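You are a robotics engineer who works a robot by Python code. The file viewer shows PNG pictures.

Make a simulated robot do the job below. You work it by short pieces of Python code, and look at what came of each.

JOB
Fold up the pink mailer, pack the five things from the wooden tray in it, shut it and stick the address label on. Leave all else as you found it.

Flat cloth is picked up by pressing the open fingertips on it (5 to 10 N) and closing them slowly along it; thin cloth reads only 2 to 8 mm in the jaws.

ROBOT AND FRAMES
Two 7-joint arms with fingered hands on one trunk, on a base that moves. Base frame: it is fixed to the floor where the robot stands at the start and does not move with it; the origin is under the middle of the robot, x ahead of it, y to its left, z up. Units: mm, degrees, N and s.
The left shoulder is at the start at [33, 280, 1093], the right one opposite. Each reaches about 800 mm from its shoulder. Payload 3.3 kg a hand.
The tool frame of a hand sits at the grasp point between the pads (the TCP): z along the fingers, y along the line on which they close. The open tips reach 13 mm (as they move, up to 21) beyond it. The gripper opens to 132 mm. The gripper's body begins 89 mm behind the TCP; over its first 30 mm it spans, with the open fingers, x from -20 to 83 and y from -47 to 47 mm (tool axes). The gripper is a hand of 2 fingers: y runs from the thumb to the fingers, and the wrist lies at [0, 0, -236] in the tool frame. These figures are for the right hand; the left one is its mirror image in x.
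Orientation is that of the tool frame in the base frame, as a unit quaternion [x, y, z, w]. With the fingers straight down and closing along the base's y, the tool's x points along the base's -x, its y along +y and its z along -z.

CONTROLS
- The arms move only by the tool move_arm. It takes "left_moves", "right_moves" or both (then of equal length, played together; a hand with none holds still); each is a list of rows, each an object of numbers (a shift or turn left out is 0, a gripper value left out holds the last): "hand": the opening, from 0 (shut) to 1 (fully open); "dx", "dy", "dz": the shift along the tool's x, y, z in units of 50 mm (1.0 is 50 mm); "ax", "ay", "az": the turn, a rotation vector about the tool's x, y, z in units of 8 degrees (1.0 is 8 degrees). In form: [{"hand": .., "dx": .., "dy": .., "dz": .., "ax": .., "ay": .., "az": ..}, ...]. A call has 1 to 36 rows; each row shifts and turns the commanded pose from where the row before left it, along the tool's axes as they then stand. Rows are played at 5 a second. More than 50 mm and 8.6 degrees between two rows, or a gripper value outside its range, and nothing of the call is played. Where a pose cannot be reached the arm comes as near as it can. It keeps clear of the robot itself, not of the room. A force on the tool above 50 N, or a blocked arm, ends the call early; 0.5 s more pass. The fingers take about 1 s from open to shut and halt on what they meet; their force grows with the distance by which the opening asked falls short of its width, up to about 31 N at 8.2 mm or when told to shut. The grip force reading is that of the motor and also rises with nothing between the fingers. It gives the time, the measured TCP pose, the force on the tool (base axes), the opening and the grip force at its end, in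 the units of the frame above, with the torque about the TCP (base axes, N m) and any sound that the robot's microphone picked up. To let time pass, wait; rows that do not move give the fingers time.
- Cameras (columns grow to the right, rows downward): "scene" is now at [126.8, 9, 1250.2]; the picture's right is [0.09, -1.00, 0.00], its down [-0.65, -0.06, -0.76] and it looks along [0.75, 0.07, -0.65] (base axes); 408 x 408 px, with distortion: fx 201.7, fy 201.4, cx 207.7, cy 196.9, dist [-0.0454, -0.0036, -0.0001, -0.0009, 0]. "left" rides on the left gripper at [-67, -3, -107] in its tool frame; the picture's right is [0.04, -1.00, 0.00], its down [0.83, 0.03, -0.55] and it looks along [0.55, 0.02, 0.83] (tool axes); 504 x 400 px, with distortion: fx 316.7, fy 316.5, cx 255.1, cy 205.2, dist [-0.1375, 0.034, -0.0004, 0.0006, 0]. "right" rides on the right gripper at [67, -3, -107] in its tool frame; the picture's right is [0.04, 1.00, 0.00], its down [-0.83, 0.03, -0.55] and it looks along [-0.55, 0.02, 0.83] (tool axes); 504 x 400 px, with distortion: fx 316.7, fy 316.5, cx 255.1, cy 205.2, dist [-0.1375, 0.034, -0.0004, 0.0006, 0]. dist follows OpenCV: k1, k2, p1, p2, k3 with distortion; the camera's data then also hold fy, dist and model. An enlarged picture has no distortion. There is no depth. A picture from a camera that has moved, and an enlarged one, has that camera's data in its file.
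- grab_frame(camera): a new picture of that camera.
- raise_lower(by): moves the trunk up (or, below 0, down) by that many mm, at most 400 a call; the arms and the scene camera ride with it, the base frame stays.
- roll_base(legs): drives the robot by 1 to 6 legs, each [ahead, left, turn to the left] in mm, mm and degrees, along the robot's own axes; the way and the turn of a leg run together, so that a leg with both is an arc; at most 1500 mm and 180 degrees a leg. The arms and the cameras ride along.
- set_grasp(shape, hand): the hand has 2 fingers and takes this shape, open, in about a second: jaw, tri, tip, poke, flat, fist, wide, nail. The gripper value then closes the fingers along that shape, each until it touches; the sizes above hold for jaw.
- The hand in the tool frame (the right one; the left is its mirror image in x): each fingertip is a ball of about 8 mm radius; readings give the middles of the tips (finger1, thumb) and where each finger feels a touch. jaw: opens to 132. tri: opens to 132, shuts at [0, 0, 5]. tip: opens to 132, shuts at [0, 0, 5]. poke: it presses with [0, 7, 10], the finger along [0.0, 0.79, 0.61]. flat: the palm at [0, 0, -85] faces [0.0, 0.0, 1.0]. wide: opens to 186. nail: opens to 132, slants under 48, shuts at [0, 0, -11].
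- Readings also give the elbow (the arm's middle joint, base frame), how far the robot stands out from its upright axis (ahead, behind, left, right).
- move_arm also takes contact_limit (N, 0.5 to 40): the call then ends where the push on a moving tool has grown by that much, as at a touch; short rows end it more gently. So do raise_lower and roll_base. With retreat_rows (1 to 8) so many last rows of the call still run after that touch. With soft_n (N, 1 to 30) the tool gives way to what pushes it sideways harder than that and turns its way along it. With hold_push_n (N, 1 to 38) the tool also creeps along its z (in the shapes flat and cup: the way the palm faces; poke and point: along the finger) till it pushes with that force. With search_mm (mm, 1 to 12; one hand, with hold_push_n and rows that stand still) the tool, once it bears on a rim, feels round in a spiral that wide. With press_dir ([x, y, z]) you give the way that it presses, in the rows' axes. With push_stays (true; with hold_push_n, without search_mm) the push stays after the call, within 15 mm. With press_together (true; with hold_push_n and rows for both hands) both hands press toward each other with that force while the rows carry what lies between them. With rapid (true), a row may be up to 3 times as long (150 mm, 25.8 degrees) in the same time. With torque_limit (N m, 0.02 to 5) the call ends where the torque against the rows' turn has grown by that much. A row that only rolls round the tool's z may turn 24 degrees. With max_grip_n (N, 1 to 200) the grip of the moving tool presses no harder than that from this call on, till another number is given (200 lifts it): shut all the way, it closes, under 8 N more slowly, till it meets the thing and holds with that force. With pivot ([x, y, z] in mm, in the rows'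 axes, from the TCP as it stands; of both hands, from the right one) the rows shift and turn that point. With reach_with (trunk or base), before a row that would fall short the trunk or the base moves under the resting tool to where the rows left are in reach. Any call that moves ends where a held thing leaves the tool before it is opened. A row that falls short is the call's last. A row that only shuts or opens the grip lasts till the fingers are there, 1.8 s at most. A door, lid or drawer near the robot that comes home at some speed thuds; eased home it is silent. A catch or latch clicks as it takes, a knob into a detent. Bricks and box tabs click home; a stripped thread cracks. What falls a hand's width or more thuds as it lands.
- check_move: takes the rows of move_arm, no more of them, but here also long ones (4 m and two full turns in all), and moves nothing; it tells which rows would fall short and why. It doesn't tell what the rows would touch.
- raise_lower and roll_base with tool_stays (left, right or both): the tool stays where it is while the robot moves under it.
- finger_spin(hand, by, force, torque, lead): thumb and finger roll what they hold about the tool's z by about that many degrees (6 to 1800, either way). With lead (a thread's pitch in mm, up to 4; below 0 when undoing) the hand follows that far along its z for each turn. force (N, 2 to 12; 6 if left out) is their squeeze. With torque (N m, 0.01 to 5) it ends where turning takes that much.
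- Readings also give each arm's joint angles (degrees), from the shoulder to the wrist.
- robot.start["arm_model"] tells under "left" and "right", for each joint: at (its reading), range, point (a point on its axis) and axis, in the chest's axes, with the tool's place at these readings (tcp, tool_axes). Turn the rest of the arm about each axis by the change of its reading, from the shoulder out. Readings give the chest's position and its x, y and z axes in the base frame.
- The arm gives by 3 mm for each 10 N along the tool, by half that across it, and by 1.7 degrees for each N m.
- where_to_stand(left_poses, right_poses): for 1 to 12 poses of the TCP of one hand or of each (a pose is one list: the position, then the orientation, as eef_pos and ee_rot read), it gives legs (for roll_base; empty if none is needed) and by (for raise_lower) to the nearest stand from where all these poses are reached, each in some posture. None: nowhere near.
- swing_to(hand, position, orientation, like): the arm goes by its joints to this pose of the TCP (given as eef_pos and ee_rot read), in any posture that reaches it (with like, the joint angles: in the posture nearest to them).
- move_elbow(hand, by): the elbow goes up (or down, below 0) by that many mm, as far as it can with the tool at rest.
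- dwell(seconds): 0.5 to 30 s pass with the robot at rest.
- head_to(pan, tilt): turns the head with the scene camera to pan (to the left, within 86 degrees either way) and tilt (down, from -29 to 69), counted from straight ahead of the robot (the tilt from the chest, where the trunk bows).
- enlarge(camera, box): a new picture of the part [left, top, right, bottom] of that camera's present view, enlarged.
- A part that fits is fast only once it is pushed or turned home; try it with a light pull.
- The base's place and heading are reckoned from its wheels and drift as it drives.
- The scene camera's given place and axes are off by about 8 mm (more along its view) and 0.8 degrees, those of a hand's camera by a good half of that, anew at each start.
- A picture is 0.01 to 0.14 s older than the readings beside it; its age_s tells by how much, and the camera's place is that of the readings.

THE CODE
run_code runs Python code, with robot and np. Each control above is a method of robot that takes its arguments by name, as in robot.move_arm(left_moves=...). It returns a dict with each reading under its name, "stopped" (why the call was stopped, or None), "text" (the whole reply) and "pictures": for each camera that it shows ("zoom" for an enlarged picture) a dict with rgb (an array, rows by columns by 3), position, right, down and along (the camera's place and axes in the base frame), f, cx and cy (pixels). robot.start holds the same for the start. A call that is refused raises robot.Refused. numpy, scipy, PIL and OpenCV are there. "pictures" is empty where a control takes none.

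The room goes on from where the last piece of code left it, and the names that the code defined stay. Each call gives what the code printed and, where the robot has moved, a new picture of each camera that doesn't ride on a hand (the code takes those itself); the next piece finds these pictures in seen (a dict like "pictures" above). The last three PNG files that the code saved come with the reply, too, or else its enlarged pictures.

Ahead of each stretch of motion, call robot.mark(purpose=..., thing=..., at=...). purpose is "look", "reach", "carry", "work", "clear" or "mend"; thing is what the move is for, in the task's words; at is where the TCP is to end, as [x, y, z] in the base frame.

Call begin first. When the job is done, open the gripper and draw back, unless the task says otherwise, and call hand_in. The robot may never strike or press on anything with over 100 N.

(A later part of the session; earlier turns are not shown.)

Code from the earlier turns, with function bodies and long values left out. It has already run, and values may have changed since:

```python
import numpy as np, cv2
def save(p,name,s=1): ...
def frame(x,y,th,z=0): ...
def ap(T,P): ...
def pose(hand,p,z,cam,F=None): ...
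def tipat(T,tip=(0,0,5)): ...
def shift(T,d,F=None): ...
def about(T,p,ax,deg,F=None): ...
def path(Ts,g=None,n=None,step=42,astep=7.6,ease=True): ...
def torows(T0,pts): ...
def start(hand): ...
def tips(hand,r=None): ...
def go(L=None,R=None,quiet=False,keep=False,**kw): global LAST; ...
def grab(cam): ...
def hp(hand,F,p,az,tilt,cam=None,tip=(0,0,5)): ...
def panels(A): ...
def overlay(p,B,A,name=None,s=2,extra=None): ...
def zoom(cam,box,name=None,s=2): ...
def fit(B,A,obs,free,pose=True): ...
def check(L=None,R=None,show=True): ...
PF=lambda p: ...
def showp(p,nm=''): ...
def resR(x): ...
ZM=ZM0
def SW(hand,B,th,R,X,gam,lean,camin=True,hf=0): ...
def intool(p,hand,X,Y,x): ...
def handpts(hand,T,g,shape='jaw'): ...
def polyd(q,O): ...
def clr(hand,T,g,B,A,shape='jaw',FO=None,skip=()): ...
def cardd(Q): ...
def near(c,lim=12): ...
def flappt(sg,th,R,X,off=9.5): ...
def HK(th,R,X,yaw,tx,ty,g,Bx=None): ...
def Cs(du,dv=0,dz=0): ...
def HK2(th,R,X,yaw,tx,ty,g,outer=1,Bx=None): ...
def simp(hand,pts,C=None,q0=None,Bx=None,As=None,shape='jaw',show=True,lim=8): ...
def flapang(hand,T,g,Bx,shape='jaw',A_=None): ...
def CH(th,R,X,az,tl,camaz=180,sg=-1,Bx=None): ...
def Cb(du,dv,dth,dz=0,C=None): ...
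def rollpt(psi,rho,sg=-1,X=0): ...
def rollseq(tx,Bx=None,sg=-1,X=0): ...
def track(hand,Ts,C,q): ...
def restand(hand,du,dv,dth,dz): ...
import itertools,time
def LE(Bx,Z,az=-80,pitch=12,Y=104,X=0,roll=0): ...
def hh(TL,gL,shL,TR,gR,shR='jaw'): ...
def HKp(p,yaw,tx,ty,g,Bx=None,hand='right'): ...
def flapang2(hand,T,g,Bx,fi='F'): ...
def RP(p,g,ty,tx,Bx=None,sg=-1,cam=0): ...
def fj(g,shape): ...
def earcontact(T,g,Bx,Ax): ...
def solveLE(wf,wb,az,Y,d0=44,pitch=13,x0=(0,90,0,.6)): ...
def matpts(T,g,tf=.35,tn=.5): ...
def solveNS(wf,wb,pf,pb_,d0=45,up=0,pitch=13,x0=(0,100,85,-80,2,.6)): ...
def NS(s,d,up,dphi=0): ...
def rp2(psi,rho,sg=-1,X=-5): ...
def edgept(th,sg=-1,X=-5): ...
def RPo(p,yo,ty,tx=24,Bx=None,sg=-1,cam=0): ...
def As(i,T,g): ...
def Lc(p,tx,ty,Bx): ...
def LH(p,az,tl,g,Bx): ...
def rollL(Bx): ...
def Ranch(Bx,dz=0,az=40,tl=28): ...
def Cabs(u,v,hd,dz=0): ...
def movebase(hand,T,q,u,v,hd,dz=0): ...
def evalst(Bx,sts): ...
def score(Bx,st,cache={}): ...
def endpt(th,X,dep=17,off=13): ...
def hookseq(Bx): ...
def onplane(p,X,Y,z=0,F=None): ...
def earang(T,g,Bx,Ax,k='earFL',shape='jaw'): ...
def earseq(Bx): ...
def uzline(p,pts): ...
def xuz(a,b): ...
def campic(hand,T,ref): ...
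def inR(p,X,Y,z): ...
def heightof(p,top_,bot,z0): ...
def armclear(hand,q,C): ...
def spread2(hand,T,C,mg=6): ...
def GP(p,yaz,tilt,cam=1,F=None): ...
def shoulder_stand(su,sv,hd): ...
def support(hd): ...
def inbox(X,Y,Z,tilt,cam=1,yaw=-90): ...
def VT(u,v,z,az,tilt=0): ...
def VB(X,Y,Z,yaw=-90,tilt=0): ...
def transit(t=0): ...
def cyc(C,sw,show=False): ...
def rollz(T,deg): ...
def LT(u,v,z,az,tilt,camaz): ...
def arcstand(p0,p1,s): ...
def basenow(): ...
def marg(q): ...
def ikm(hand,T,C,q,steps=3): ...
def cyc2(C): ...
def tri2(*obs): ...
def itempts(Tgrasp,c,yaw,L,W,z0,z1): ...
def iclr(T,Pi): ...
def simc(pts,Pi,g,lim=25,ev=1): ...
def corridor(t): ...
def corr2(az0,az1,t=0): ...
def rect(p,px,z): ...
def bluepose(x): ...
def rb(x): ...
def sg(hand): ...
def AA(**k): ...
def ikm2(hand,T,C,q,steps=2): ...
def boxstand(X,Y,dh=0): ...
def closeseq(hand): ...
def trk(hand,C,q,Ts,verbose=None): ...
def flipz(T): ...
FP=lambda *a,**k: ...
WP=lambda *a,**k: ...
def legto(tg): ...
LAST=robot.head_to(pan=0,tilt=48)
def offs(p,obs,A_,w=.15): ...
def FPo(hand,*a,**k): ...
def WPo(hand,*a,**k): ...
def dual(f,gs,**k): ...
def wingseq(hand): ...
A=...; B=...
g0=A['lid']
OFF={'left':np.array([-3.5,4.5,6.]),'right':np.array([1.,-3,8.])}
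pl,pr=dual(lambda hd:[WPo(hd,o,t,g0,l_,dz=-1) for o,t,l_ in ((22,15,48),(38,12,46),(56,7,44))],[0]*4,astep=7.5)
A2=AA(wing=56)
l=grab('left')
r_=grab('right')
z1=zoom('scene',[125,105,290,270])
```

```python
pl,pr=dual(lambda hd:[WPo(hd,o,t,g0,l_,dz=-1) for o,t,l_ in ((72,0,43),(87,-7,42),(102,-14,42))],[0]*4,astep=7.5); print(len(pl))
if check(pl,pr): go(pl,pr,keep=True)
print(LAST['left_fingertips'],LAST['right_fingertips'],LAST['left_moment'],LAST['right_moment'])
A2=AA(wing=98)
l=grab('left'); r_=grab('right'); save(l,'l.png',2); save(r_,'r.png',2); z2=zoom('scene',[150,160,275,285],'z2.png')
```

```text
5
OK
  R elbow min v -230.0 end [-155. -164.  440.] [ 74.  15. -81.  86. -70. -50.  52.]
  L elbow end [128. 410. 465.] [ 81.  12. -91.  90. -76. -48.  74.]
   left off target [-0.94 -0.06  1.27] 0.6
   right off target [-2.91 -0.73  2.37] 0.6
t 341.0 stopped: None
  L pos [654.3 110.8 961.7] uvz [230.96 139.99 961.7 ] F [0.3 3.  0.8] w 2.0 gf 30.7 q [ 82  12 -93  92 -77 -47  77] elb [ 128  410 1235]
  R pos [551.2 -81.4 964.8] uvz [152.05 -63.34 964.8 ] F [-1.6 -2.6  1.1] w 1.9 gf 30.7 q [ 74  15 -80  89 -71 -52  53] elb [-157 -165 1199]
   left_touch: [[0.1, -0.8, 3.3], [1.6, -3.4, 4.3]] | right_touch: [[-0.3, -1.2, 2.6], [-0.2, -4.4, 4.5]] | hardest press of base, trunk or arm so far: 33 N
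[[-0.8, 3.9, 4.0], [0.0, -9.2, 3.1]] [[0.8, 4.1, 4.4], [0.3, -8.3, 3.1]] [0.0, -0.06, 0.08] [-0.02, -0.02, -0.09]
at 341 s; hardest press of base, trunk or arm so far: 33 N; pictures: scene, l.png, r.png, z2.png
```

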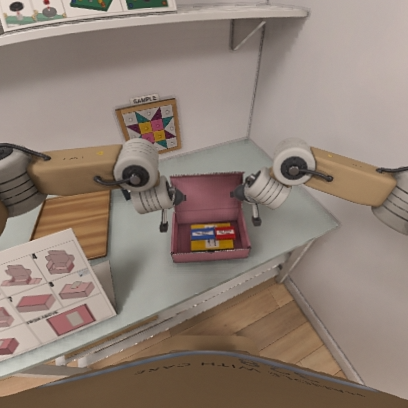

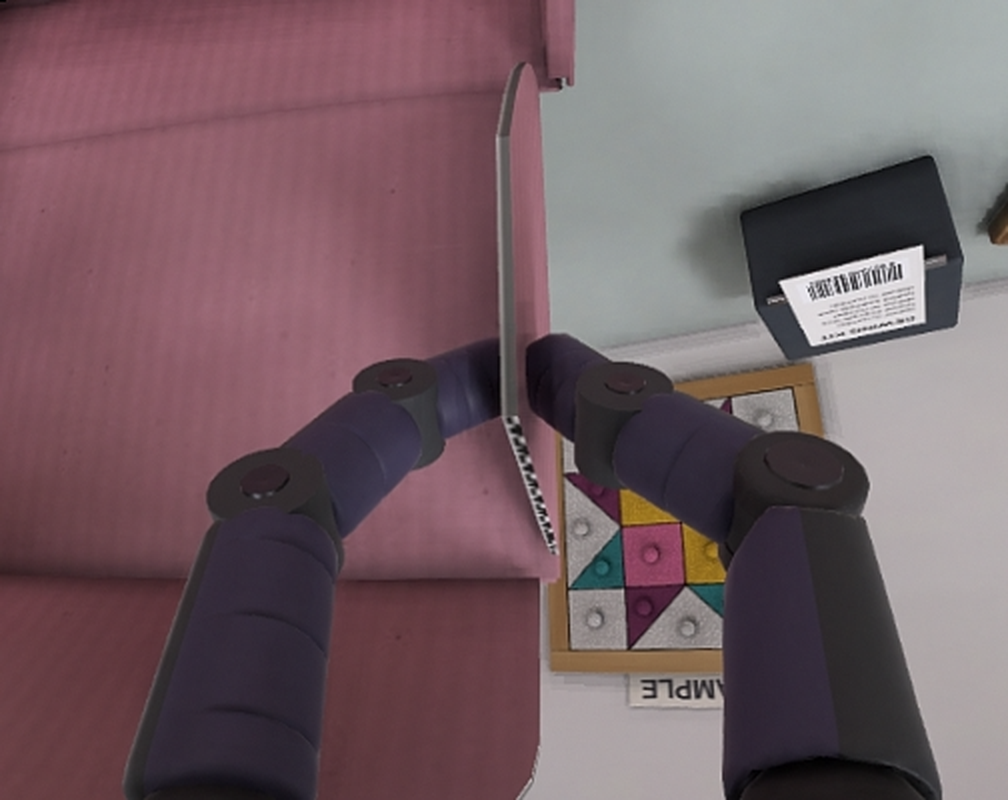

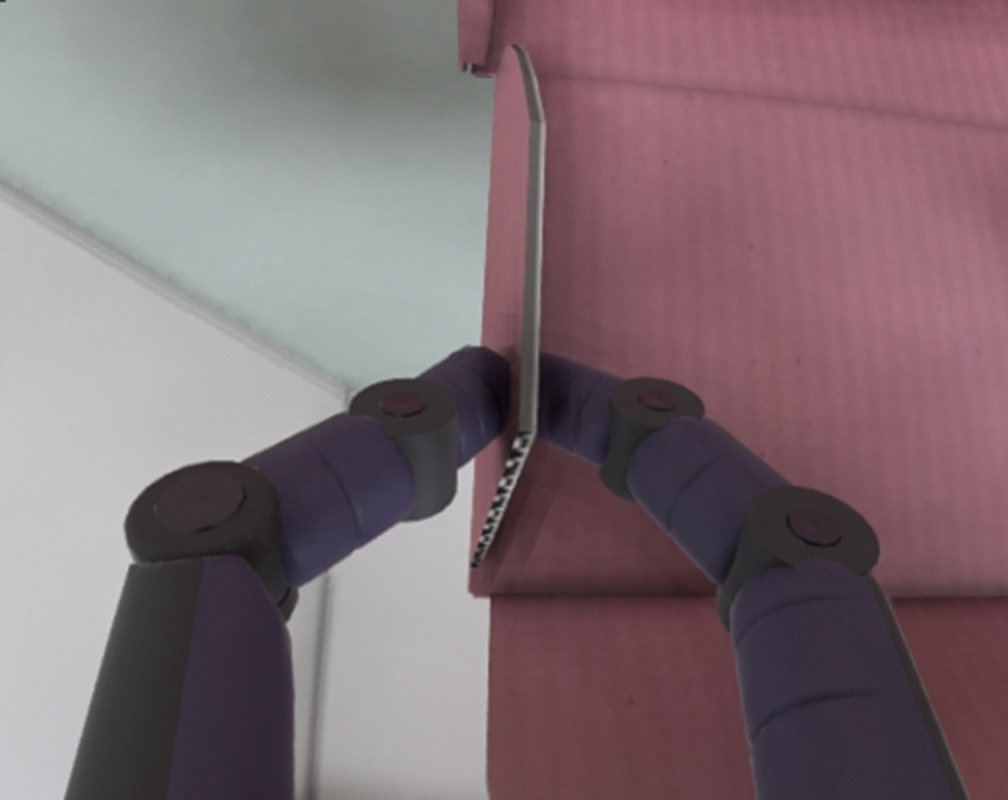

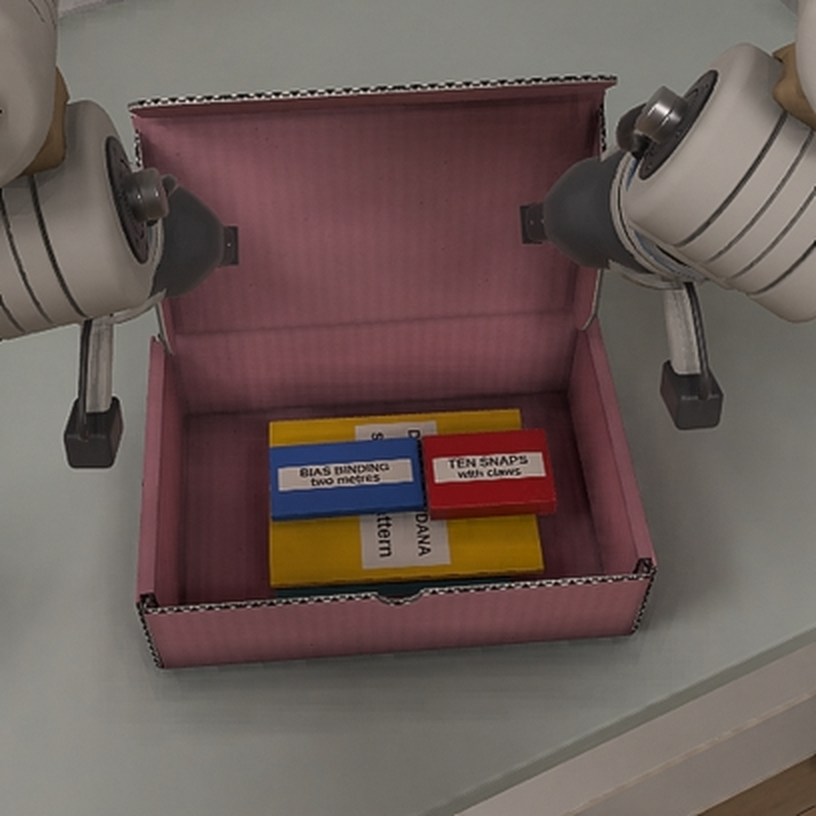

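```python
Bw=B.copy()
B,A=fit(B,AA(wing=99,flap=50,lid=-6),[(z2,144,611,'front',-156.4,124),(z2,651,573,'front',-156.4,-124),(z2,160,667,'front',-80.2,125),(z2,634,634,'front',-80.2,-125),(z2,172,341,'back',155.4,114),(z2,590,312,'back',155.4,-114),(z2,170,102,'flap',380.6,88),(z2,580,78,'flap',380.6,-88)],['lid'])
print((np.linalg.inv(Bw)@B).round(2))
def lidrot(hand,T,dg,dpitch,dz=0,dx=0):
    Bo=shift(B,OFF[hand],B); hg=ap(panels(A)[0]['lid'],[155.4,0,ZM]); P=ap(T,[0,0,5])
    T1=about(T,hg,[0,-1,0],dg,Bo); P1=ap(T1,[0,0,5]); T1=about(T1,P1,B[:3,:3]@np.array([0,-1.,0]),dpitch-dg)
    return shift(T1,[dx,0,dz],B)
TW={hd:start(hd) for hd in ('left','right')}; gA=A['lid']
seqs=((12,10,-2),(26,21,-3),(41,33,-3),(56,46,-3))
pl,pr=dual(lambda hd:[lidrot(hd,TW[hd],*s_) for s_ in seqs],[0]*5,step=22,astep=6); print(len(pl))
simp('left',pl[-3:],Bx=shift(B,OFF['left'],B),As=lambda i,T,g:AA(lid=gA+56),lim=25); simp('right',pr,Bx=shift(B,OFF['right'],B),As=lambda i,T,g:AA(lid=gA+56),lim=-20); check(pl,pr)
```

```text
res mm [0.76 1.63 1.91 1.2  3.23 8.47 3.55 1.1 ]
box at u,v [154.54  51.62] angle -21.5
{'lid': np.float64(-6.6)}
[[ 1.   -0.01  0.   -9.7 ]
 [ 0.01  1.    0.   -2.07]
 [ 0.    0.    1.    0.  ]
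 [ 0.    0.    0.    1.  ]]
9
0 [-31 106 126] [  56    0 -117   82  -76 -110  104] e 0.0 elb [ 54 381 341] wingL:-5(Ttip) flap:14(Fprox) lid:23(Ttip) armcard 170
1 [-36 106 115] [  54   -4 -124   74  -73 -112  108] e 0.0 elb [ 36 368 332] wingL:-3(Ttip) armcard 182
2 [-38 106 109] [  53   -7 -128   69  -71 -112  110] e 0.0 elb [ 26 361 327] wingL:-2(Ttip) inL:22(Ttip) spL:22(Ttip) front:22(Fprox) sideL:23(Tmid) armcard 190
0 [  33 -103  190] [ 72  16 -82  91 -67 -55  52] e 0.0 elb [-163 -169  431] 
1 [  20 -103  182] [ 70  19 -88  98 -59 -64  52] e 0.0 elb [-175 -177  418] 
2 [   6 -103  173] [  72   20 -100  103  -42  -72   48] e 0.0 elb [-179 -184  421] 
3 [  -6 -103  162] [  78   16 -120  105  -24  -78   50] e 0.0 elb [-162 -173  442] 
4 [ -17 -103  150] [  82    8 -136  104  -13  -84   57] e 0.0 elb [-139 -142  452] 
5 [ -26 -103  137] [  80    0 -146   99  -10  -91   64] e 0.0 elb [-126 -109  440] 
6 [ -33 -103  124] [  73   -4 -146   92  -30  -97   84] e 0.0 elb [-128  -83  409] 
7 [ -37 -103  113] [  67   -7 -146   83  -44 -101   97] e 0.0 elb [-136  -63  379] 
8 [ -39 -103  108] [  63   -9 -146   77  -52 -103  105] e 0.0 elb [-143  -51  363] 
left hand would fall short: row 5, 6, 7, 8, 9 (row 5: joint 5 at its end (1 is at the shoulder); short by 16.0 mm and 6.0 degrees; another posture of the arm reaches the last pose; with reach_with the robot looks for a place from which the rows are in reach)
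  R elbow min v -184.0 end [-143.  -51.  363.] [  63.   -9. -146.   77.  -52. -103.  105.]
  L elbow end [ 19. 360. 321.] [  51.   -7. -125.   66.  -78. -113.  115.]
at 341 s; hardest press of base, trunk or arm so far: 33 N; pictures: scene
```

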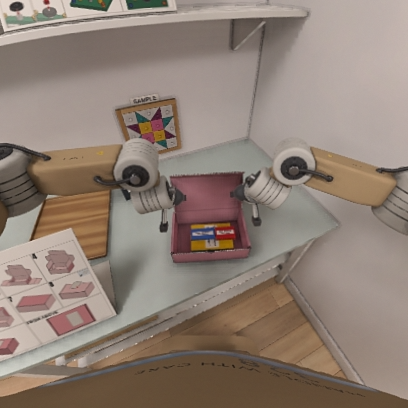

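```python
def lidrot2(hand,dg,dp,dz,out):
    T=lidrot(hand,TW[hand],dg,dp,dz); return about(T,ap(T,[0,0,5]),T[:3,0],out*(1 if hand=='left' else -1)*SGN)
SGN=1; T_=lidrot2('left',0,0,0,10); SGN=1 if (np.linalg.inv(B)@T_)[1,2]<(np.linalg.inv(B)@TW['left'])[1,2] else -1
print((np.linalg.inv(B)@lidrot2('left',0,0,0,10))[:3,2].round(2),(np.linalg.inv(B)@lidrot2('right',0,0,0,10))[:3,2].round(2),(np.linalg.inv(B)@TW['left'])[:3,2].round(2))
for DG,DP,OUT in ((50,36,0),(50,36,7),(50,32,7),(54,38,9)):
    sq_=[(DG*s,DP*s*(0.6+0.4*s),-min(3,10*s),OUT*min(1,2*s)) for s in (.25,.5,.75,1)]
    pl,pr=dual(lambda hd:[lidrot2(hd,*s_) for s_ in sq_],[0]*5,step=22,astep=6); print(DG,DP,OUT,len(pl),[near(clr('left',pl[k][0],0,shift(B,OFF['left'],B),AA(lid=gA+DG*s)),25) for k,s in ((-1,1),)]); check(pl,pr)
```

```text
[ 0.62 -0.2  -0.76] [ 0.63 -0.16 -0.76] [ 0.64 -0.03 -0.77]
50 36 0 8 ['wingL:-2(Ttip)']
left hand would fall short: row 5, 6, 7, 8 (row 5: the arm would meet the robot's body; short by 13.0 mm and 5.0 degrees; another posture of the arm reaches the last pose; with reach_with the robot looks for a place from which the rows are in reach)
  R elbow min v -182.0 end [-127.  -90.  416.] [  75.   -3. -146.   94.  -25.  -95.   79.]
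  L elbow end [ 51. 384. 336.] [  54.    1. -113.   82.  -84. -109.  107.]
50 36 7 8 ['wingL:-2(Ttip)']
OK
  R elbow min v -161.0 end [-145.  -88.  377.] [  65.   -1. -128.   87.  -51.  -99.   87.]
  L elbow end [ 86. 365. 403.] [  72.   -2. -142.   96.  -34.  -99.   85.]
50 32 7 7 ['wingL:-2(Ttip)']
OK
  R elbow min v -161.0 end [-147.  -98.  380.] [  66.    1. -123.   89.  -55.  -96.   86.]
  L elbow end [ 95. 372. 414.] [  74.    1. -140.   99.  -33.  -95.   83.]
54 38 9 8 ['wingL:-2(Ttip)']
OK
  R elbow min v -160.0 end [-151.  -70.  358.] [  61.   -3. -126.   79.  -59. -101.   94.]
  L elbow end [ 77. 356. 396.] [  71.   -4. -146.   93.  -38. -100.   92.]
at 341 s; hardest press of base, trunk or arm so far: 33 N; pictures: scene
```

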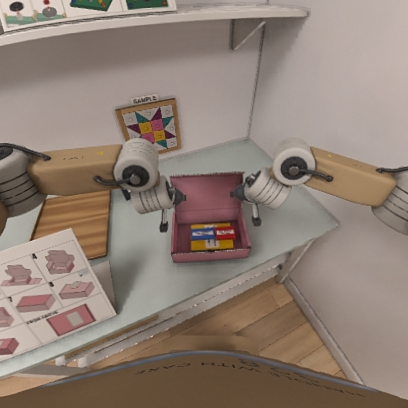

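```python
def lidrot2(hand,dg,dp,dz,out):
    T=lidrot(hand,TW[hand],dg,dp,dz); return about(T,ap(T,[0,0,5]),T[:3,0],out*SGN*(1 if hand=='left' else SR_))
SR_=1
print((np.linalg.inv(B)@lidrot2('right',0,0,0,10))[:3,2].round(2))
DG,DP,OUT=54,38,7
sq_=[(DG*s,DP*s*(0.6+0.4*s),-min(3,12*s),OUT*min(1,2*s)) for s in (.25,.5,.75,1)]
pl,pr=dual(lambda hd:[lidrot2(hd,*s_) for s_ in sq_],[0]*5,step=22,astep=6)
if check(pl,pr) and (np.linalg.inv(B)@lidrot2('right',0,0,0,10))[1,2]>0.1:
    pl,pr=dual(lambda hd:[lidrot2(hd,*s_) for s_ in sq_[:2]],[0]*3,step=18,astep=6)
    robot.mark(purpose='work',thing="mailer's lid",at=[float(x) for x in lidrot2('right',*sq_[-1])[:3,3]])
    go(pl,pr,keep=True); print(LAST['left_moment'],LAST['right_moment'])
l=grab('left'); r_=grab('right'); save(l,'l.png',1); save(r_,'r.png',1); z2=zoom('scene',[150,160,275,285]); overlay(z2,B,AA(lid=gA+27),'z2.png');
```

```text
[ 0.62  0.19 -0.76]
OK
  R elbow min v -210.0 end [-236. -131.  302.] [  46.   14. -132.   82.   83.  -49.  -40.]
  L elbow end [ 77. 360. 392.] [  70.   -3. -144.   93.  -35. -101.   87.]
   left off target [ 0.98 -1.56  3.25] 0.3
   right off target [-3.38 -1.26  3.7 ] 0.3
t 342.6 stopped: None
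  L pos [613.9 133.  932.2] uvz [188.16 157.1  932.2 ] F [0.1 4.  5.2] w 2.5 gf 31.2 q [  78   16 -111  109  -54  -74   76] elb [ 129  438 1205]
  R pos [508.  -59.4 933.8] uvz [106.49 -46.77 933.8 ] F [-2.1 -2.1  3.4] w 1.9 gf 30.4 q [  76   27 -115  110   -9  -67   29] elb [-202 -210 1200]
   left_touch: [[-0.8, -0.4, 3.4], [0.7, -2.7, 4.1]] | right_touch: [[-0.2, -0.1, 3.2], [-1.2, -3.2, 3.9]] | hardest press of base, trunk or arm so far: 33 N
[-0.05, -0.12, 0.1] [-0.07, -0.12, -0.08]
at 343 s; hardest press of base, trunk or arm so far: 33 N; pictures: scene, l.png, r.png, z2.png
```

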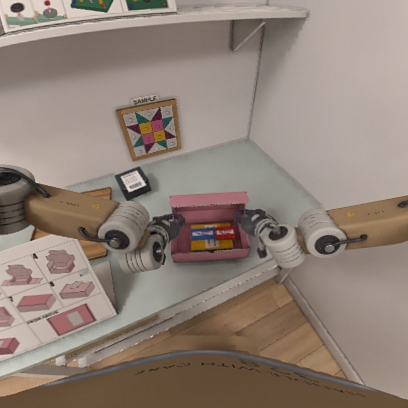

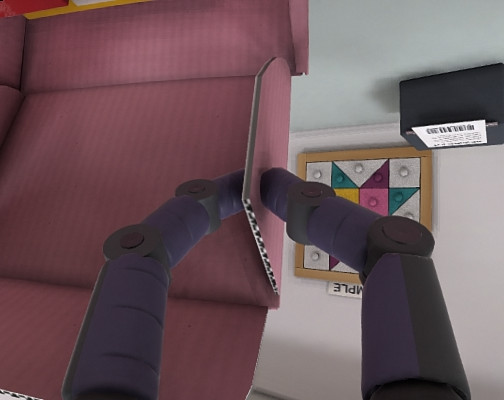

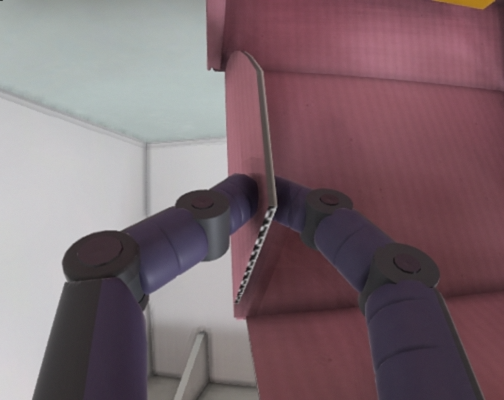

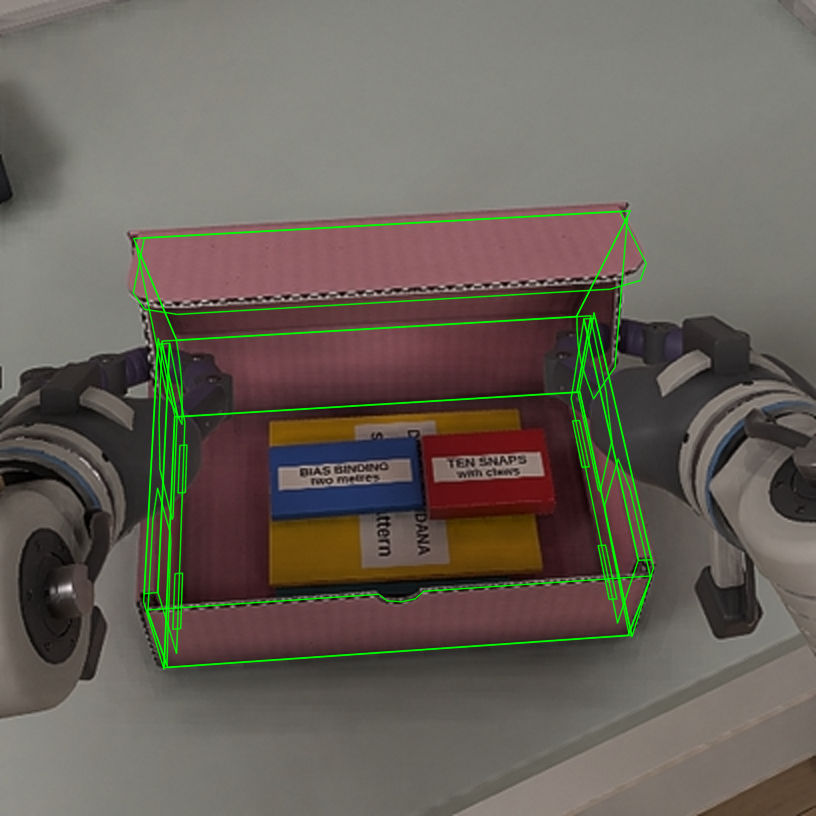

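```python
def sq2(hd): return [(DG*s,DP*s*(0.6+0.4*s),-3,o) for s,o in ((.75,7 if hd=='left' else 4.5),(1,7 if hd=='left' else 2.5))]
pl,pr=dual(lambda hd:[lidrot2(hd,*s_) for s_ in sq2(hd)],[0]*3,step=18,astep=6)
simp('right',pr,lim=-20)
if check(pl,pr): go(pl,pr,keep=True); print(LAST['left_moment'],LAST['right_moment'])
l=grab('left'); r_=grab('right'); save(l,'l.png',1); save(r_,'r.png',1); z2=zoom('scene',[150,160,275,285]); overlay(z2,B,AA(lid=gA+52),'z2.png');
```

```text
0 [ -13 -106  162] [  79   22 -128  108    7  -70   26] e 0.0 elb [-181 -196  446] 
1 [ -23 -106  149] [  76   12 -146  103   51  -75    1] e 0.0 elb [-161 -161  421] 
2 [ -30 -106  136] [  56   13 -137   91   84  -65  -39] e 0.0 elb [-201 -139  338] 
3 [ -35 -106  126] [  41   15 -119   85   81  -48  -50] e 0.0 elb [-251 -124  289] 
4 [ -36 -106  121] [  39   14 -120   80   83  -46  -49] e 0.0 elb [-254 -113  282] 
OK
  R elbow min v -196.0 end [-254. -113.  282.] [  39.   14. -120.   80.   83.  -46.  -49.]
  L elbow end [ 76. 361. 392.] [  69.   -4. -144.   92.  -36. -100.   88.]
   left off target [-0.69 -1.45  2.86] 0.5
   right off target [-2.3   0.45  2.28] 0.3
t 345.6 stopped: None
  L pos [585.2 147.8 883.9] uvz [157.87 168.29 883.9 ] F [1.5 1.8 1.6] w 2.5 gf 30.7 q [  69   -3 -142   92  -39 -102   90] elb [  76  362 1149]
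  R pos [482.7 -42.9 883.8] uvz [ 79.37 -33.48 883.8 ] F [-3.  -0.1  1.4] w 1.9 gf 30.4 q [  2  10 -55  90  46 -12 -80] elb [-380  -32  987]
   left_touch: [[-0.8, 0.2, 3.4], [1.3, -2.9, 4.8]] | right_touch: [[1.2, 0.5, 2.7], [-0.6, -2.4, 2.6]] | hardest press of base, trunk or arm so far: 33 N
[-0.04, -0.07, 0.09] [0.04, -0.11, 0.01]
at 346 s; hardest press of base, trunk or arm so far: 33 N; pictures: scene, l.png, r.png, z2.png
```

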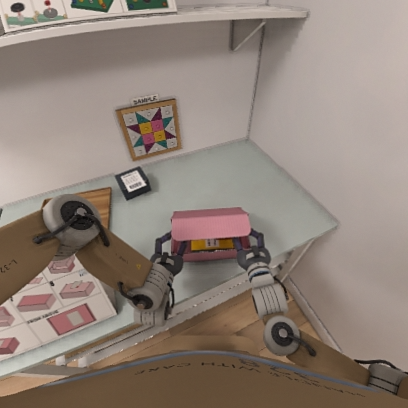

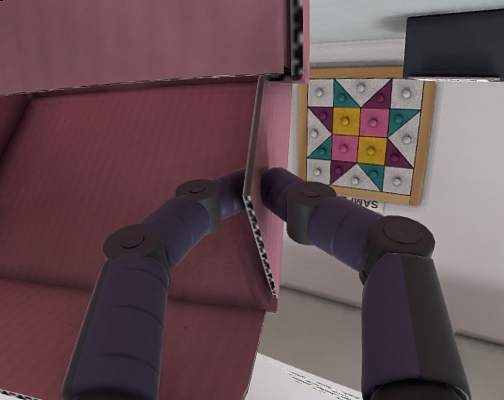

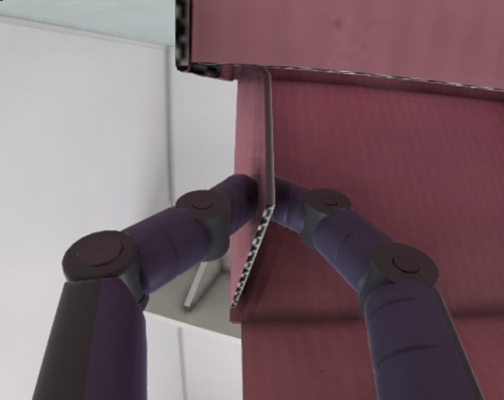

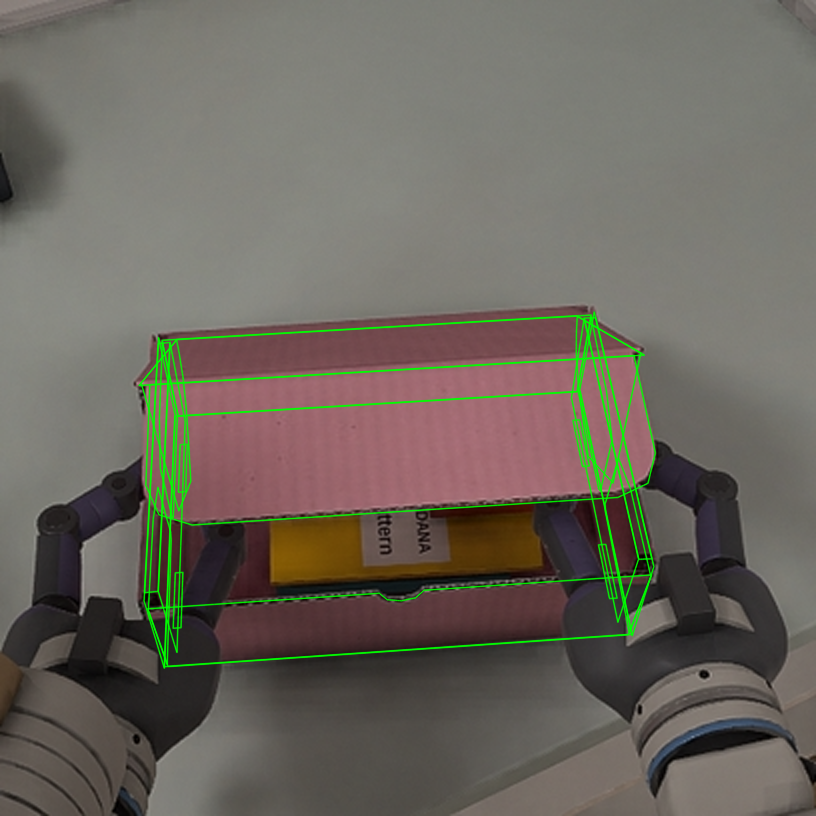

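```python
B,A=fit(B,AA(wing=90,flap=50,lid=45),[(z2,144,611,'front',-156.4,124),(z2,652,573,'front',-156.4,-124),(z2,136,383,'lid',311.5,114.8),(z2,643,351,'lid',311.5,-114.8),(z2,170,337,'back',155.4,114),(z2,580,310,'back',155.4,-114),(z2,195,523,'flap',380.6,88),(z2,607,497,'flap',380.6,-88)],['lid','flap'])
def onpanel(hand,pn,a_,Y,A_,off,pitch,yaw=0,o=None):
    """tips' middle 'off' outside panel pn at distance a_ from its crease"""
    F=panels(A_)[0][pn]; x0={'lid':155.4,'flap':311.5}[pn]; p=ap(F,[x0+a_,Y,ZM-off])
    return hp(hand,B,p+(OFF[hand] if o is None else o),yaw,pitch)
def LB_(X,Y,Z,pitch,yaw=0): return hp('left',B,(X,Y,Z),yaw,pitch)
T0=start('left'); print((np.linalg.inv(B)@T0).round(2))
H1=onpanel('left','lid',85,18,A,24,12,-8,o=np.array([-2,2,3.]))
P1=T0@frame(0,0,0,-36)
pl=path([T0,P1,LB_(-82,165,158,60,-14),LB_(-45,170,225,36,-16),LB_(20,85,212,17,-12),H1],[.22,.22,.2,.2,.3,.36])
simp('left',pl,Bx=shift(B,[-2,2,3],B),lim=30); check(pl)
```

```text
res mm [1.55 0.66 0.5  0.62 3.54 4.86 0.65 1.09]
box at u,v [155.59  52.15] angle -21.4
{'lid': np.float64(45.0), 'flap': np.float64(53.3)}
[[  0.21  -0.16   0.96 -40.31]
 [ -0.03  -0.99  -0.15 110.59]
 [  0.98   0.    -0.22 120.04]
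 [  0.     0.     0.     1.  ]]
0 [-64 110 121] [  66   -1 -140   96  -40 -106   87] e 0.0 elb [ 76 374 378] wingL:7(Ttip) armcard 178
1 [-79 128 132] [  69    5 -137  107  -41 -107   85] e 0.0 elb [ 95 398 390] wingL:17(Ftip) flap:28(Fmid) armcard 170
2 [-85 152 144] [  75   12 -136  118  -43 -102   83] e 0.0 elb [118 427 419] flap:26(Fmid) wingL:30(Ftip) armcard 176
3 [-83 164 159] [  81   19 -133  126  -45  -92   80] e 0.0 elb [135 453 453] flap:28(Fmid) armcard 179
4 [-74 168 183] [  69   38 -104  131  -39  -80   45] e 0.0 elb [127 551 421] flap:26(Fdist) armcard 183
5 [-61 170 209] [  87   26 -106  131  -84  -59   96] e 0.0 elb [145 481 491]  armcard 190
6 [-49 169 225] [ 91  30 -99 127 -78 -43  83] e 0.0 elb [147 498 514]  armcard 197
7 [-32 157 225] [ 92  27 -97 116 -77 -31  76] e 0.0 elb [146 482 522] lid:30(Ftip) armcard 211
8 [ -4 120 221] [ 93  17 -95  95 -76 -21  68] e 0.0 elb [138 433 526] flap:28(Ftip) lid:28(Ftip) armcard 246
9 [ 20  84 214] [ 93   4 -97  70 -76 -10  57] e 0.0 elb [115 372 528]  armcard 289
10 [ 32  54 196] [  92   -7 -100   50  -74   -4   51] e 0.0 elb [ 85 326 518]  armcard 300
11 [ 35  30 172] [  88  -21 -109   22  -71    7   43] e 0.0 elb [ 33 275 496] lid:21(Ftip) armcard 322
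12 [ 35  18 158] [  93  -22 -137   37  -52   28   69] e 3.9 elb [ 35 276 510] lid:11(Ftip) armcard 330
left hand would fall short: row 6, 7, 8 (row 6: the arm can't take that pose from this posture; short by 25.0 mm and 6.0 degrees; no clear posture reaches the last pose from here; it does with the base 100.0 mm ahead and 0.0 to the left; it does with the tool turned by [-9.0, -12.0, 0.0] degrees about the base axes; with reach_with the robot looks for a place from which the rows are in reach)
  L elbow end [ 35. 276. 510.] [  93.  -22. -137.   37.  -52.   28.   69.]
at 346 s; hardest press of base, trunk or arm so far: 33 N; pictures: scene
```

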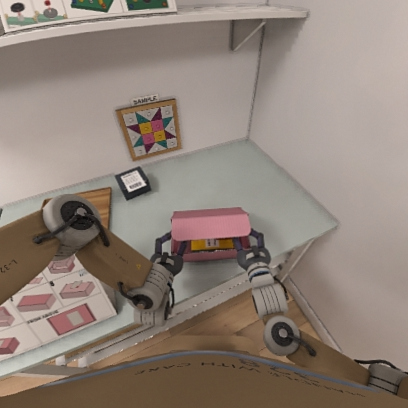

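```python
def lidhand(hand,gam,a_,Y,off,beta,kap,o):
    F=panels(AA(lid=gam))[0]['lid']; ah=F[:3,0]; n=-F[:3,2]; Yh=np.array([0,sg(hand),0.]); b,k=np.radians([beta,kap])
    e=np.cos(k)*ah+np.sin(k)*Yh; z=-(np.cos(b)*e+np.sin(b)*n); c=np.sin(b)*e-np.cos(b)*n
    return tipat(pose(hand,ap(F,[155.4+a_,Y,ZM])+n*off+o,z,c,B))
oL1=np.array([-2,2,3.]); A53=AA(lid=53.)
TR0=start('right'); TW['right']=TR0
TRa=lidrot('right',TR0,8,6,dz=0)
for beta,kap in ((44,30),(44,45),(50,40)):
    H1=lidhand('left',53,95,40,24,beta,kap,oL1); Hb=np.linalg.inv(B)@H1
    pl=path([T0,P1,LB_(-72,168,140,62,-22),LB_(-25,170,165,44,-38),shift(H1,[-8,62,18],B),H1],[.22,.22,.2,.2,.25,.3])
    print(beta,kap,Hb[:3,2].round(2),len(pl),near(clr('left',H1,.3,shift(B,oL1,B),A53),40))
    check(pl+[(lidhand('left',g,95,40,11,beta,kap,oL1),.3) for g in (53,58,63,68)])
simp('left',pl,Bx=shift(B,oL1,B),As=lambda i,T,g:A53,lim=30)
```

```text
44 30 [ 0.08 -0.36 -0.93] 14 lid:15(Ftip) flap:39(Fmid)
left hand would fall short: row 5, 6, 7, 8, 9, 10, 11, 12, 13, 14, 15 (row 5: joint 3, 5 at its end (1 is at the shoulder); short by 18.0 mm and 7.0 degrees; another posture of the arm reaches the last pose; with reach_with the robot looks for a place from which the rows are in reach)
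  L elbow end [119. 382. 533.] [  97.    5. -135.   86.  -23.   -9.   62.]
44 45 [-0.01 -0.51 -0.86] 14 lid:14(Ftip) flap:36(Fdist)
left hand would fall short: row 5, 6, 7, 8, 9, 10, 11, 12, 13, 14, 15 (row 5: joint 3, 5 at its end (1 is at the shoulder); short by 18.0 mm and 7.0 degrees; another posture of the arm reaches the last pose; with reach_with the robot looks for a place from which the rows are in reach)
  L elbow end [132. 411. 520.] [  95.   11. -137.   83.  -12.    2.   43.]
50 40 [-0.07 -0.41 -0.91] 15 lid:14(Ftip) flap:39(Fdist)
left hand would fall short: row 5, 6, 7, 8, 9, 10, 11, 12, 13, 14, 15, 16 (row 5: joint 3, 5 at its end (1 is at the shoulder); short by 14.0 mm and 6.0 degrees; another posture of the arm reaches the last pose; with reach_with the robot looks for a place from which the rows are in reach)
  L elbow end [122. 388. 528.] [  97.    6. -136.   78.  -20.    7.   50.]
0 [-65 110 122] [  66   -1 -139   97  -40 -107   87] e 0.0 elb [ 76 375 378] flap:7(Fprox) wingL:8(Ttip) armcard 177
1 [-78 129 129] [  70    3 -141  106  -41 -107   88] e 0.0 elb [ 94 390 395] flap:4(Fmid) wingL:17(Ftip) armcard 175
2 [-80 153 134] [  78    5 -146  115  -48 -101   98] e 0.0 elb [110 393 429] flap:15(Fmid) wingL:24(Ftip) armcard 159
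3 [-74 168 139] [  80    4 -146  117  -80  -96  129] e 0.0 elb [112 388 442] flap:27(Fmid) armcard 142
4 [-60 172 148] [  85    2 -146  121  -84  -90  131] e 21.3 elb [112 377 466]  armcard 149
5 [-41 174 157] [  89    0 -146  124  -84  -84  130] e 47.1 elb [110 366 489] wingL:30(Ftip) armcard 156
6 [-27 172 165] [ 100   36 -146  118    3  -37   19] e 0.0 elb [144 541 537] wingL:28(Ftip) lid:28(Ftip) armcard 110
7 [-22 164 168] [ 105   32 -144  114   -7  -26   30] e 0.0 elb [144 525 558] wingL:21(Ftip) lid:21(Ftip) flap:27(Fdist) armcard 118
8 [-17 155 171] [ 107   29 -142  108  -13  -13   38] e 0.0 elb [142 508 571] wingL:13(Ftip) lid:13(Ftip) flap:20(Fdist) armcard 131
9 [-12 144 173] [ 108   25 -140  100  -17    0   43] e 0.0 elb [141 489 576] wingL:8(Ftip) lid:8(Ftip) flap:16(Fdist) armcard 149
10 [ -4 131 174] [ 106   21 -139   90  -20   14   46] e 0.0 elb [139 465 573] lid:12(Ftip) wingL:12(Ftip) flap:19(Ftip) armcard 172
11 [  4 116 175] [ 104   15 -138   76  -22   28   47] e 0.0 elb [135 434 562] lid:19(Ftip) wingL:26(Ftip) flap:28(Ftip) armcard 199
12 [ 13  94 174] [ 100    8 -138   63  -24   39   48] e 0.0 elb [126 400 545] lid:25(Ftip) wingL:25(Ttip) armcard 226
13 [ 17  61 163] [  97    2 -137   55  -24   41   50] e 0.0 elb [114 371 528] lid:18(Ftip) armcard 251
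14 [ 18  42 157] [  94   -2 -138   50  -24   43   51] e 0.0 elb [105 355 517] lid:14(Ftip) armcard 257
at 346 s; hardest press of base, trunk or arm so far: 33 N; pictures: scene
```

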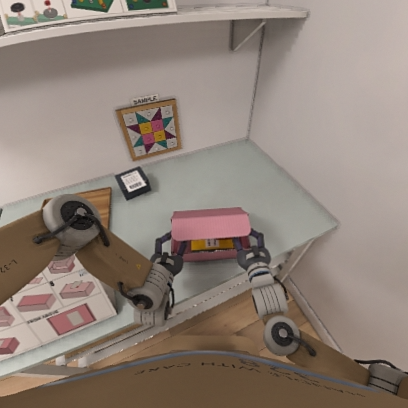

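```python
beta,kap=46,30
H1=lidhand('left',53,95,40,24,beta,kap,oL1); tail=[(lidhand('left',g,95,40,11,beta,kap,oL1),.3) for g in (53,58,63,68)]
def qcheck(L=None,R=None):
    a={}
    if L: a['left_moves']=torows(start('left'),L)
    if R: a['right_moves']=torows(start('right'),R)
    t=robot.check_move(**a)['text']; return t.startswith('every row is in reach'),t.split('\n')[0][:110]
for y2,y3,p2 in itertools.product((-10,0,10),(-25,-10,5),(62,52)):
    pl=path([T0,P1,LB_(-70,165,142,p2,y2),LB_(-22,168,176,p2-20,y3),shift(H1,[-4,58,26],B),H1],[.22,.22,.2,.2,.25,.3])
    print(y2,y3,p2,len(pl),*qcheck(pl+tail))
```

```text
-10 -25 62 14 False left hand would fall short: row 5, 6 (row 5: joint 3 at its end (1 is at the shoulder); short by 6.0 mm and 2.
-10 -25 52 14 True every row is in reach
-10 -10 62 14 True every row is in reach
-10 -10 52 14 False left hand would fall short: row 12, 13, 14 (row 12: the arm would meet the robot's body; short by 8.0 mm and 2
-10 5 62 16 False left hand would fall short: row 14, 15, 19, 20 (row 14: the arm would meet the robot's body; short by 19.0 mm 
-10 5 52 16 False left hand would fall short: row 14, 15, 19, 20 (row 14: the arm would meet the robot's body; short by 22.0 mm 
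0 -25 62 15 True every row is in reach
0 -25 52 15 False left hand would fall short: row 13, 14, 15, 18 (row 13: the arm would meet the robot's body; short by 8.0 mm a
0 -10 62 14 False left hand would fall short: row 12, 13, 15, 17, 18 (row 12: the arm would meet the robot's body; short by 20.0
0 -10 52 15 False left hand would fall short: row 13, 14, 15, 18, 19 (row 13: the arm would meet the robot's body; short by 25.0
0 5 62 15 False left hand would fall short: row 14, 15, 19 (row 14: the arm would meet the robot's body; short by 36.0 mm and 
0 5 52 16 False left hand would fall short: row 14, 15, 19, 20 (row 14: the arm would meet the robot's body; short by 22.0 mm 
10 -25 62 17 True every row is in reach
10 -25 52 17 False left hand would fall short: row 15, 16, 17, 21 (row 15: the arm would meet the robot's body; short by 9.0 mm a
10 -10 62 16 False left hand would fall short: row 14, 15, 17, 19, 20 (row 14: the arm would meet the robot's body; short by 21.0
10 -10 52 16 False left hand would fall short: row 14, 15, 16, 20 (row 14: the arm would meet the robot's body; short by 7.0 mm a
10 5 62 16 False left hand would fall short: row 14, 15, 19, 20 (row 14: the arm would meet the robot's body; short by 20.0 mm 
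10 5 52 16 False left hand would fall short: row 14, 15, 16, 19, 20 (row 14: the arm would meet the robot's body; short by 22.0
at 346 s; hardest press of base, trunk or arm so far: 33 N; pictures: scene
```

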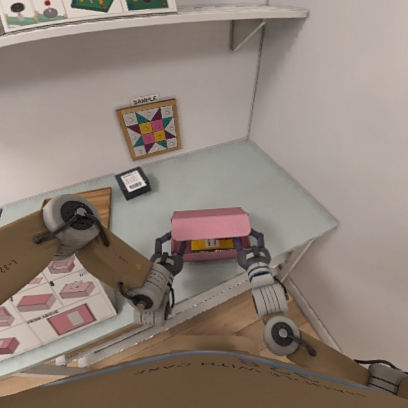

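```python
pl=path([T0,P1,LB_(-72,168,138,57,-8),LB_(-22,170,178,37,-24),shift(H1,[-4,58,26],B),H1],[.22,.22,.2,.2,.25,.3])
n=len(pl); w=np.clip((np.arange(n)-2)/5,0,1); pr=[(lidrot('right',TR0,8*x,6*x),None) for x in w]
for i,(T,g) in enumerate(pl): print(i,near(clr('left',T,g,shift(B,oL1,B),AA(lid=45+8*w[i])),20))
ok,t=qcheck(pl+tail,pr+pr[-1:]*4); print(t)
if ok and check(pl,pr):
    robot.mark(purpose='reach',thing="mailer's lid",at=[float(x) for x in tail[0][0][:3,3]])
    go([(T0,.22)],keep=True,quiet=True); print(LAST['stopped'],LAST['left_width'])
    if not LAST['stopped']: go(pl,pr,keep=True)
l=grab('left'); overlay(l,shift(B,oL1,B),A53,'l.png'); r_=grab('right'); save(r_,'r.png',1); z2=zoom('scene',[150,160,275,285]); overlay(z2,B,A53,'z2.png',extra=tips('left'));
```

```text
0 wingL:8(Ttip)
1 wingL:14(Ftip)
2 wingL:19(Ftip)
3 
4 
5 
6 
7 
8 wingL:17(Ftip) lid:17(Ftip)
9 lid:20(Ftip) wingL:20(Ftip)
10 
11 
12 
13 lid:15(Ftip)
every row is in reach
OK
  R elbow min v -34.0 end [-372.  -22.  225.] [  2.   7. -56.  78.  47.   1. -75.]
  L elbow end [110. 362. 523.] [  95.    1. -126.   58.  -38.   26.   52.]
None 29.8
   left off target [-1.34 -1.08 -0.01] 0.3
   right off target [-0.63  1.03  2.19] 0.1
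t 350.8 stopped: None
  L pos [602.1  62.7 921.5] uvz [185.01  85.89 921.5 ] F [-0.5  0.2 -0.1] w 38.4 gf 0.1 q [  93    2 -118   58  -45   22   47] elb [ 110  370 1277]
  R pos [481.  -40.5 867.1] uvz [ 77.39 -31.3  867.1 ] F [ 0.  -0.7  2.2] w 2.0 gf 30.5 q [  1   7 -56  79  47   2 -76] elb [-378  -19  987]
   right_touch: [[-0.3, -0.6, 3.2], [0.5, -2.7, 2.7]] | hardest press of base, trunk or arm so far: 33 N
at 351 s; hardest press of base, trunk or arm so far: 33 N; pictures: scene, l.png, r.png, z2.png
```

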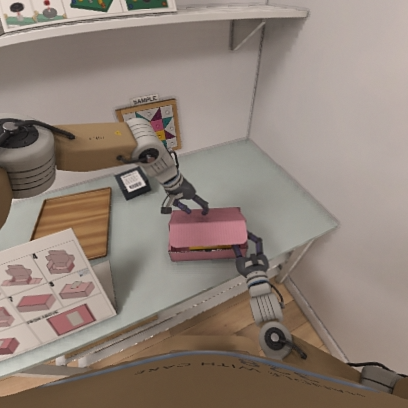

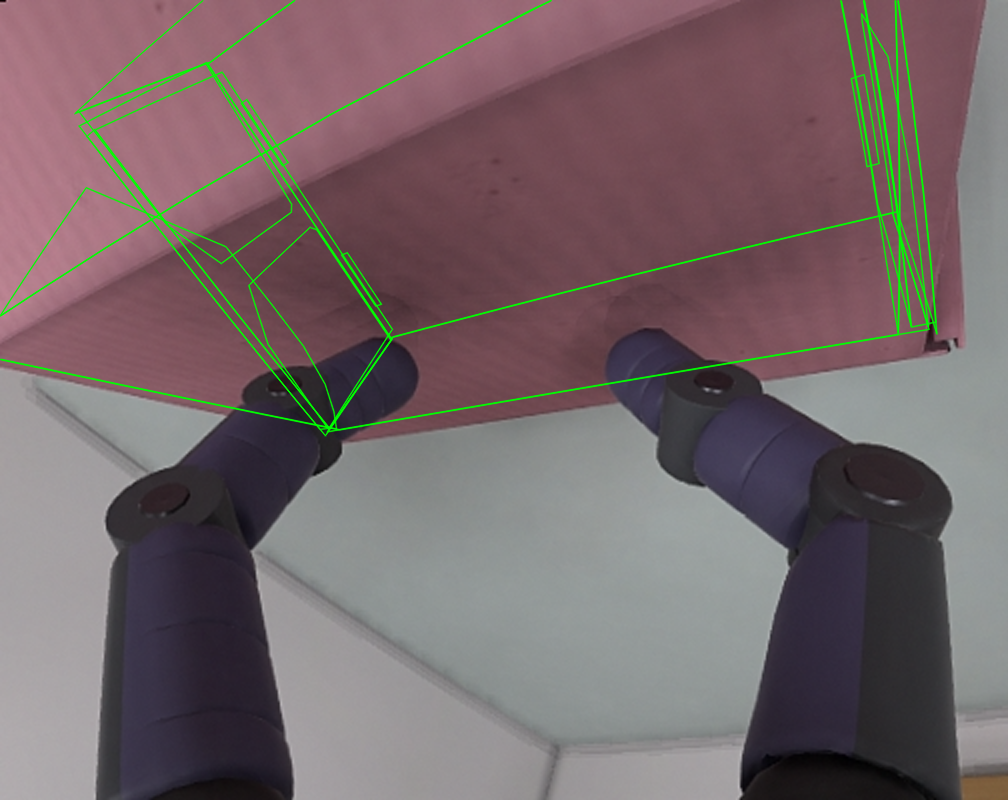

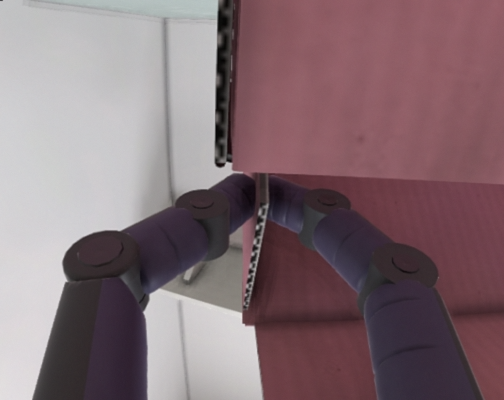

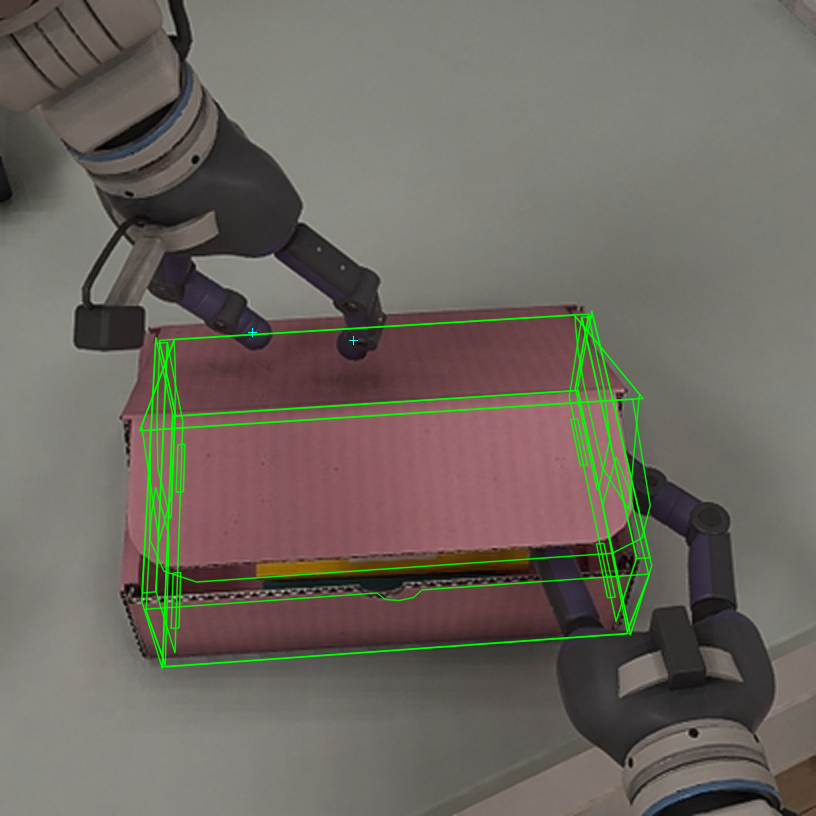

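```python
B,A=fit(B,AA(lid=52),[(z2,127,598,'front',-156.4,124),(z2,144,655,'front',-80.2,125),(z2,121,417,'lid',311.5,114.8),(z2,627,389,'lid',311.5,-114.8),(z2,160,328,'back',155.4,114),(z2,570,308,'back',155.4,-114),(z2,172,567,'flap',380.6,88),(z2,590,541,'flap',380.6,-88),(z2,380,593,'front',-145.5,0)],['lid','flap'])
oL1=offs(l,[(935,350,'lid',155.4,114.8),(340,440,'lid',155.4,-114.8),(2,347,'lid',311.5,-114.8)],A,w=.3)
g1=A['lid']; print(ap(np.linalg.inv(shift(B,oL1,B)@panels(A)[0]['lid']),tips('left'))-[155.4,0,ZM])
H1=lidhand('left',g1,95,34,16,beta,kap,oL1)
p=[(H1,.3)]+[(lidhand('left',g1,95,34,o,beta,kap,oL1),.3) for o in (13,10,7,4)]
if check(p): go(p,contact_limit=2)
print(ap(np.linalg.inv(shift(B,oL1,B)@panels(A)[0]['lid']),tips('left'))-[155.4,0,ZM])
```

```text
res mm [0.67 1.38 0.58 1.96 3.43 5.22 2.88 1.24 0.45]
box at u,v [162.65  57.1 ] angle -22.4
{'lid': np.float64(52.6), 'flap': np.float64(47.7)}
offset (box axes) [ 1.2  3.4 -0.2] res [1.8 4.3 2.8]
[[117.9    4.94 -19.96]
 [ 91.35  55.05 -19.33]]
OK
  L elbow end [108. 362. 501.] [  90.    1. -120.   54.  -44.   24.   44.]
   left off target [ 4.01 -3.41  7.42] 0.2
t 352.4 stopped: stopped in row 4 (left hand): the force on the tool changed by as much as was asked; the commanded pose now lies on the row's line, as far along as the tool got
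  L pos [606.   63.9 910.2] uvz [188.74  87.55 910.2 ] F [ 0.1 -0.9  0.8] w 39.0 gf 0.0 q [  91    1 -120   55  -44   24   44] elb [ 110  360 1267]
  R pos [480.8 -40.3 867. ] uvz [ 77.17 -31.13 867.  ] F [-1.4 -0.5  1.6] w 2.0 gf 31.3 q [  1   7 -56  79  47   2 -76] elb [-378  -19  987]
   left_touch: [[-5.3, 27.9, 15.3], -] | right_touch: [[-0.5, -0.5, 2.9], [-0.2, -3.2, 4.0]] | hardest press of base, trunk or arm so far: 33 N
[[109.25   8.12 -12.34]
 [ 81.9   57.8  -12.32]]
at 352 s; hardest press of base, trunk or arm so far: 33 N; pictures: scene
```

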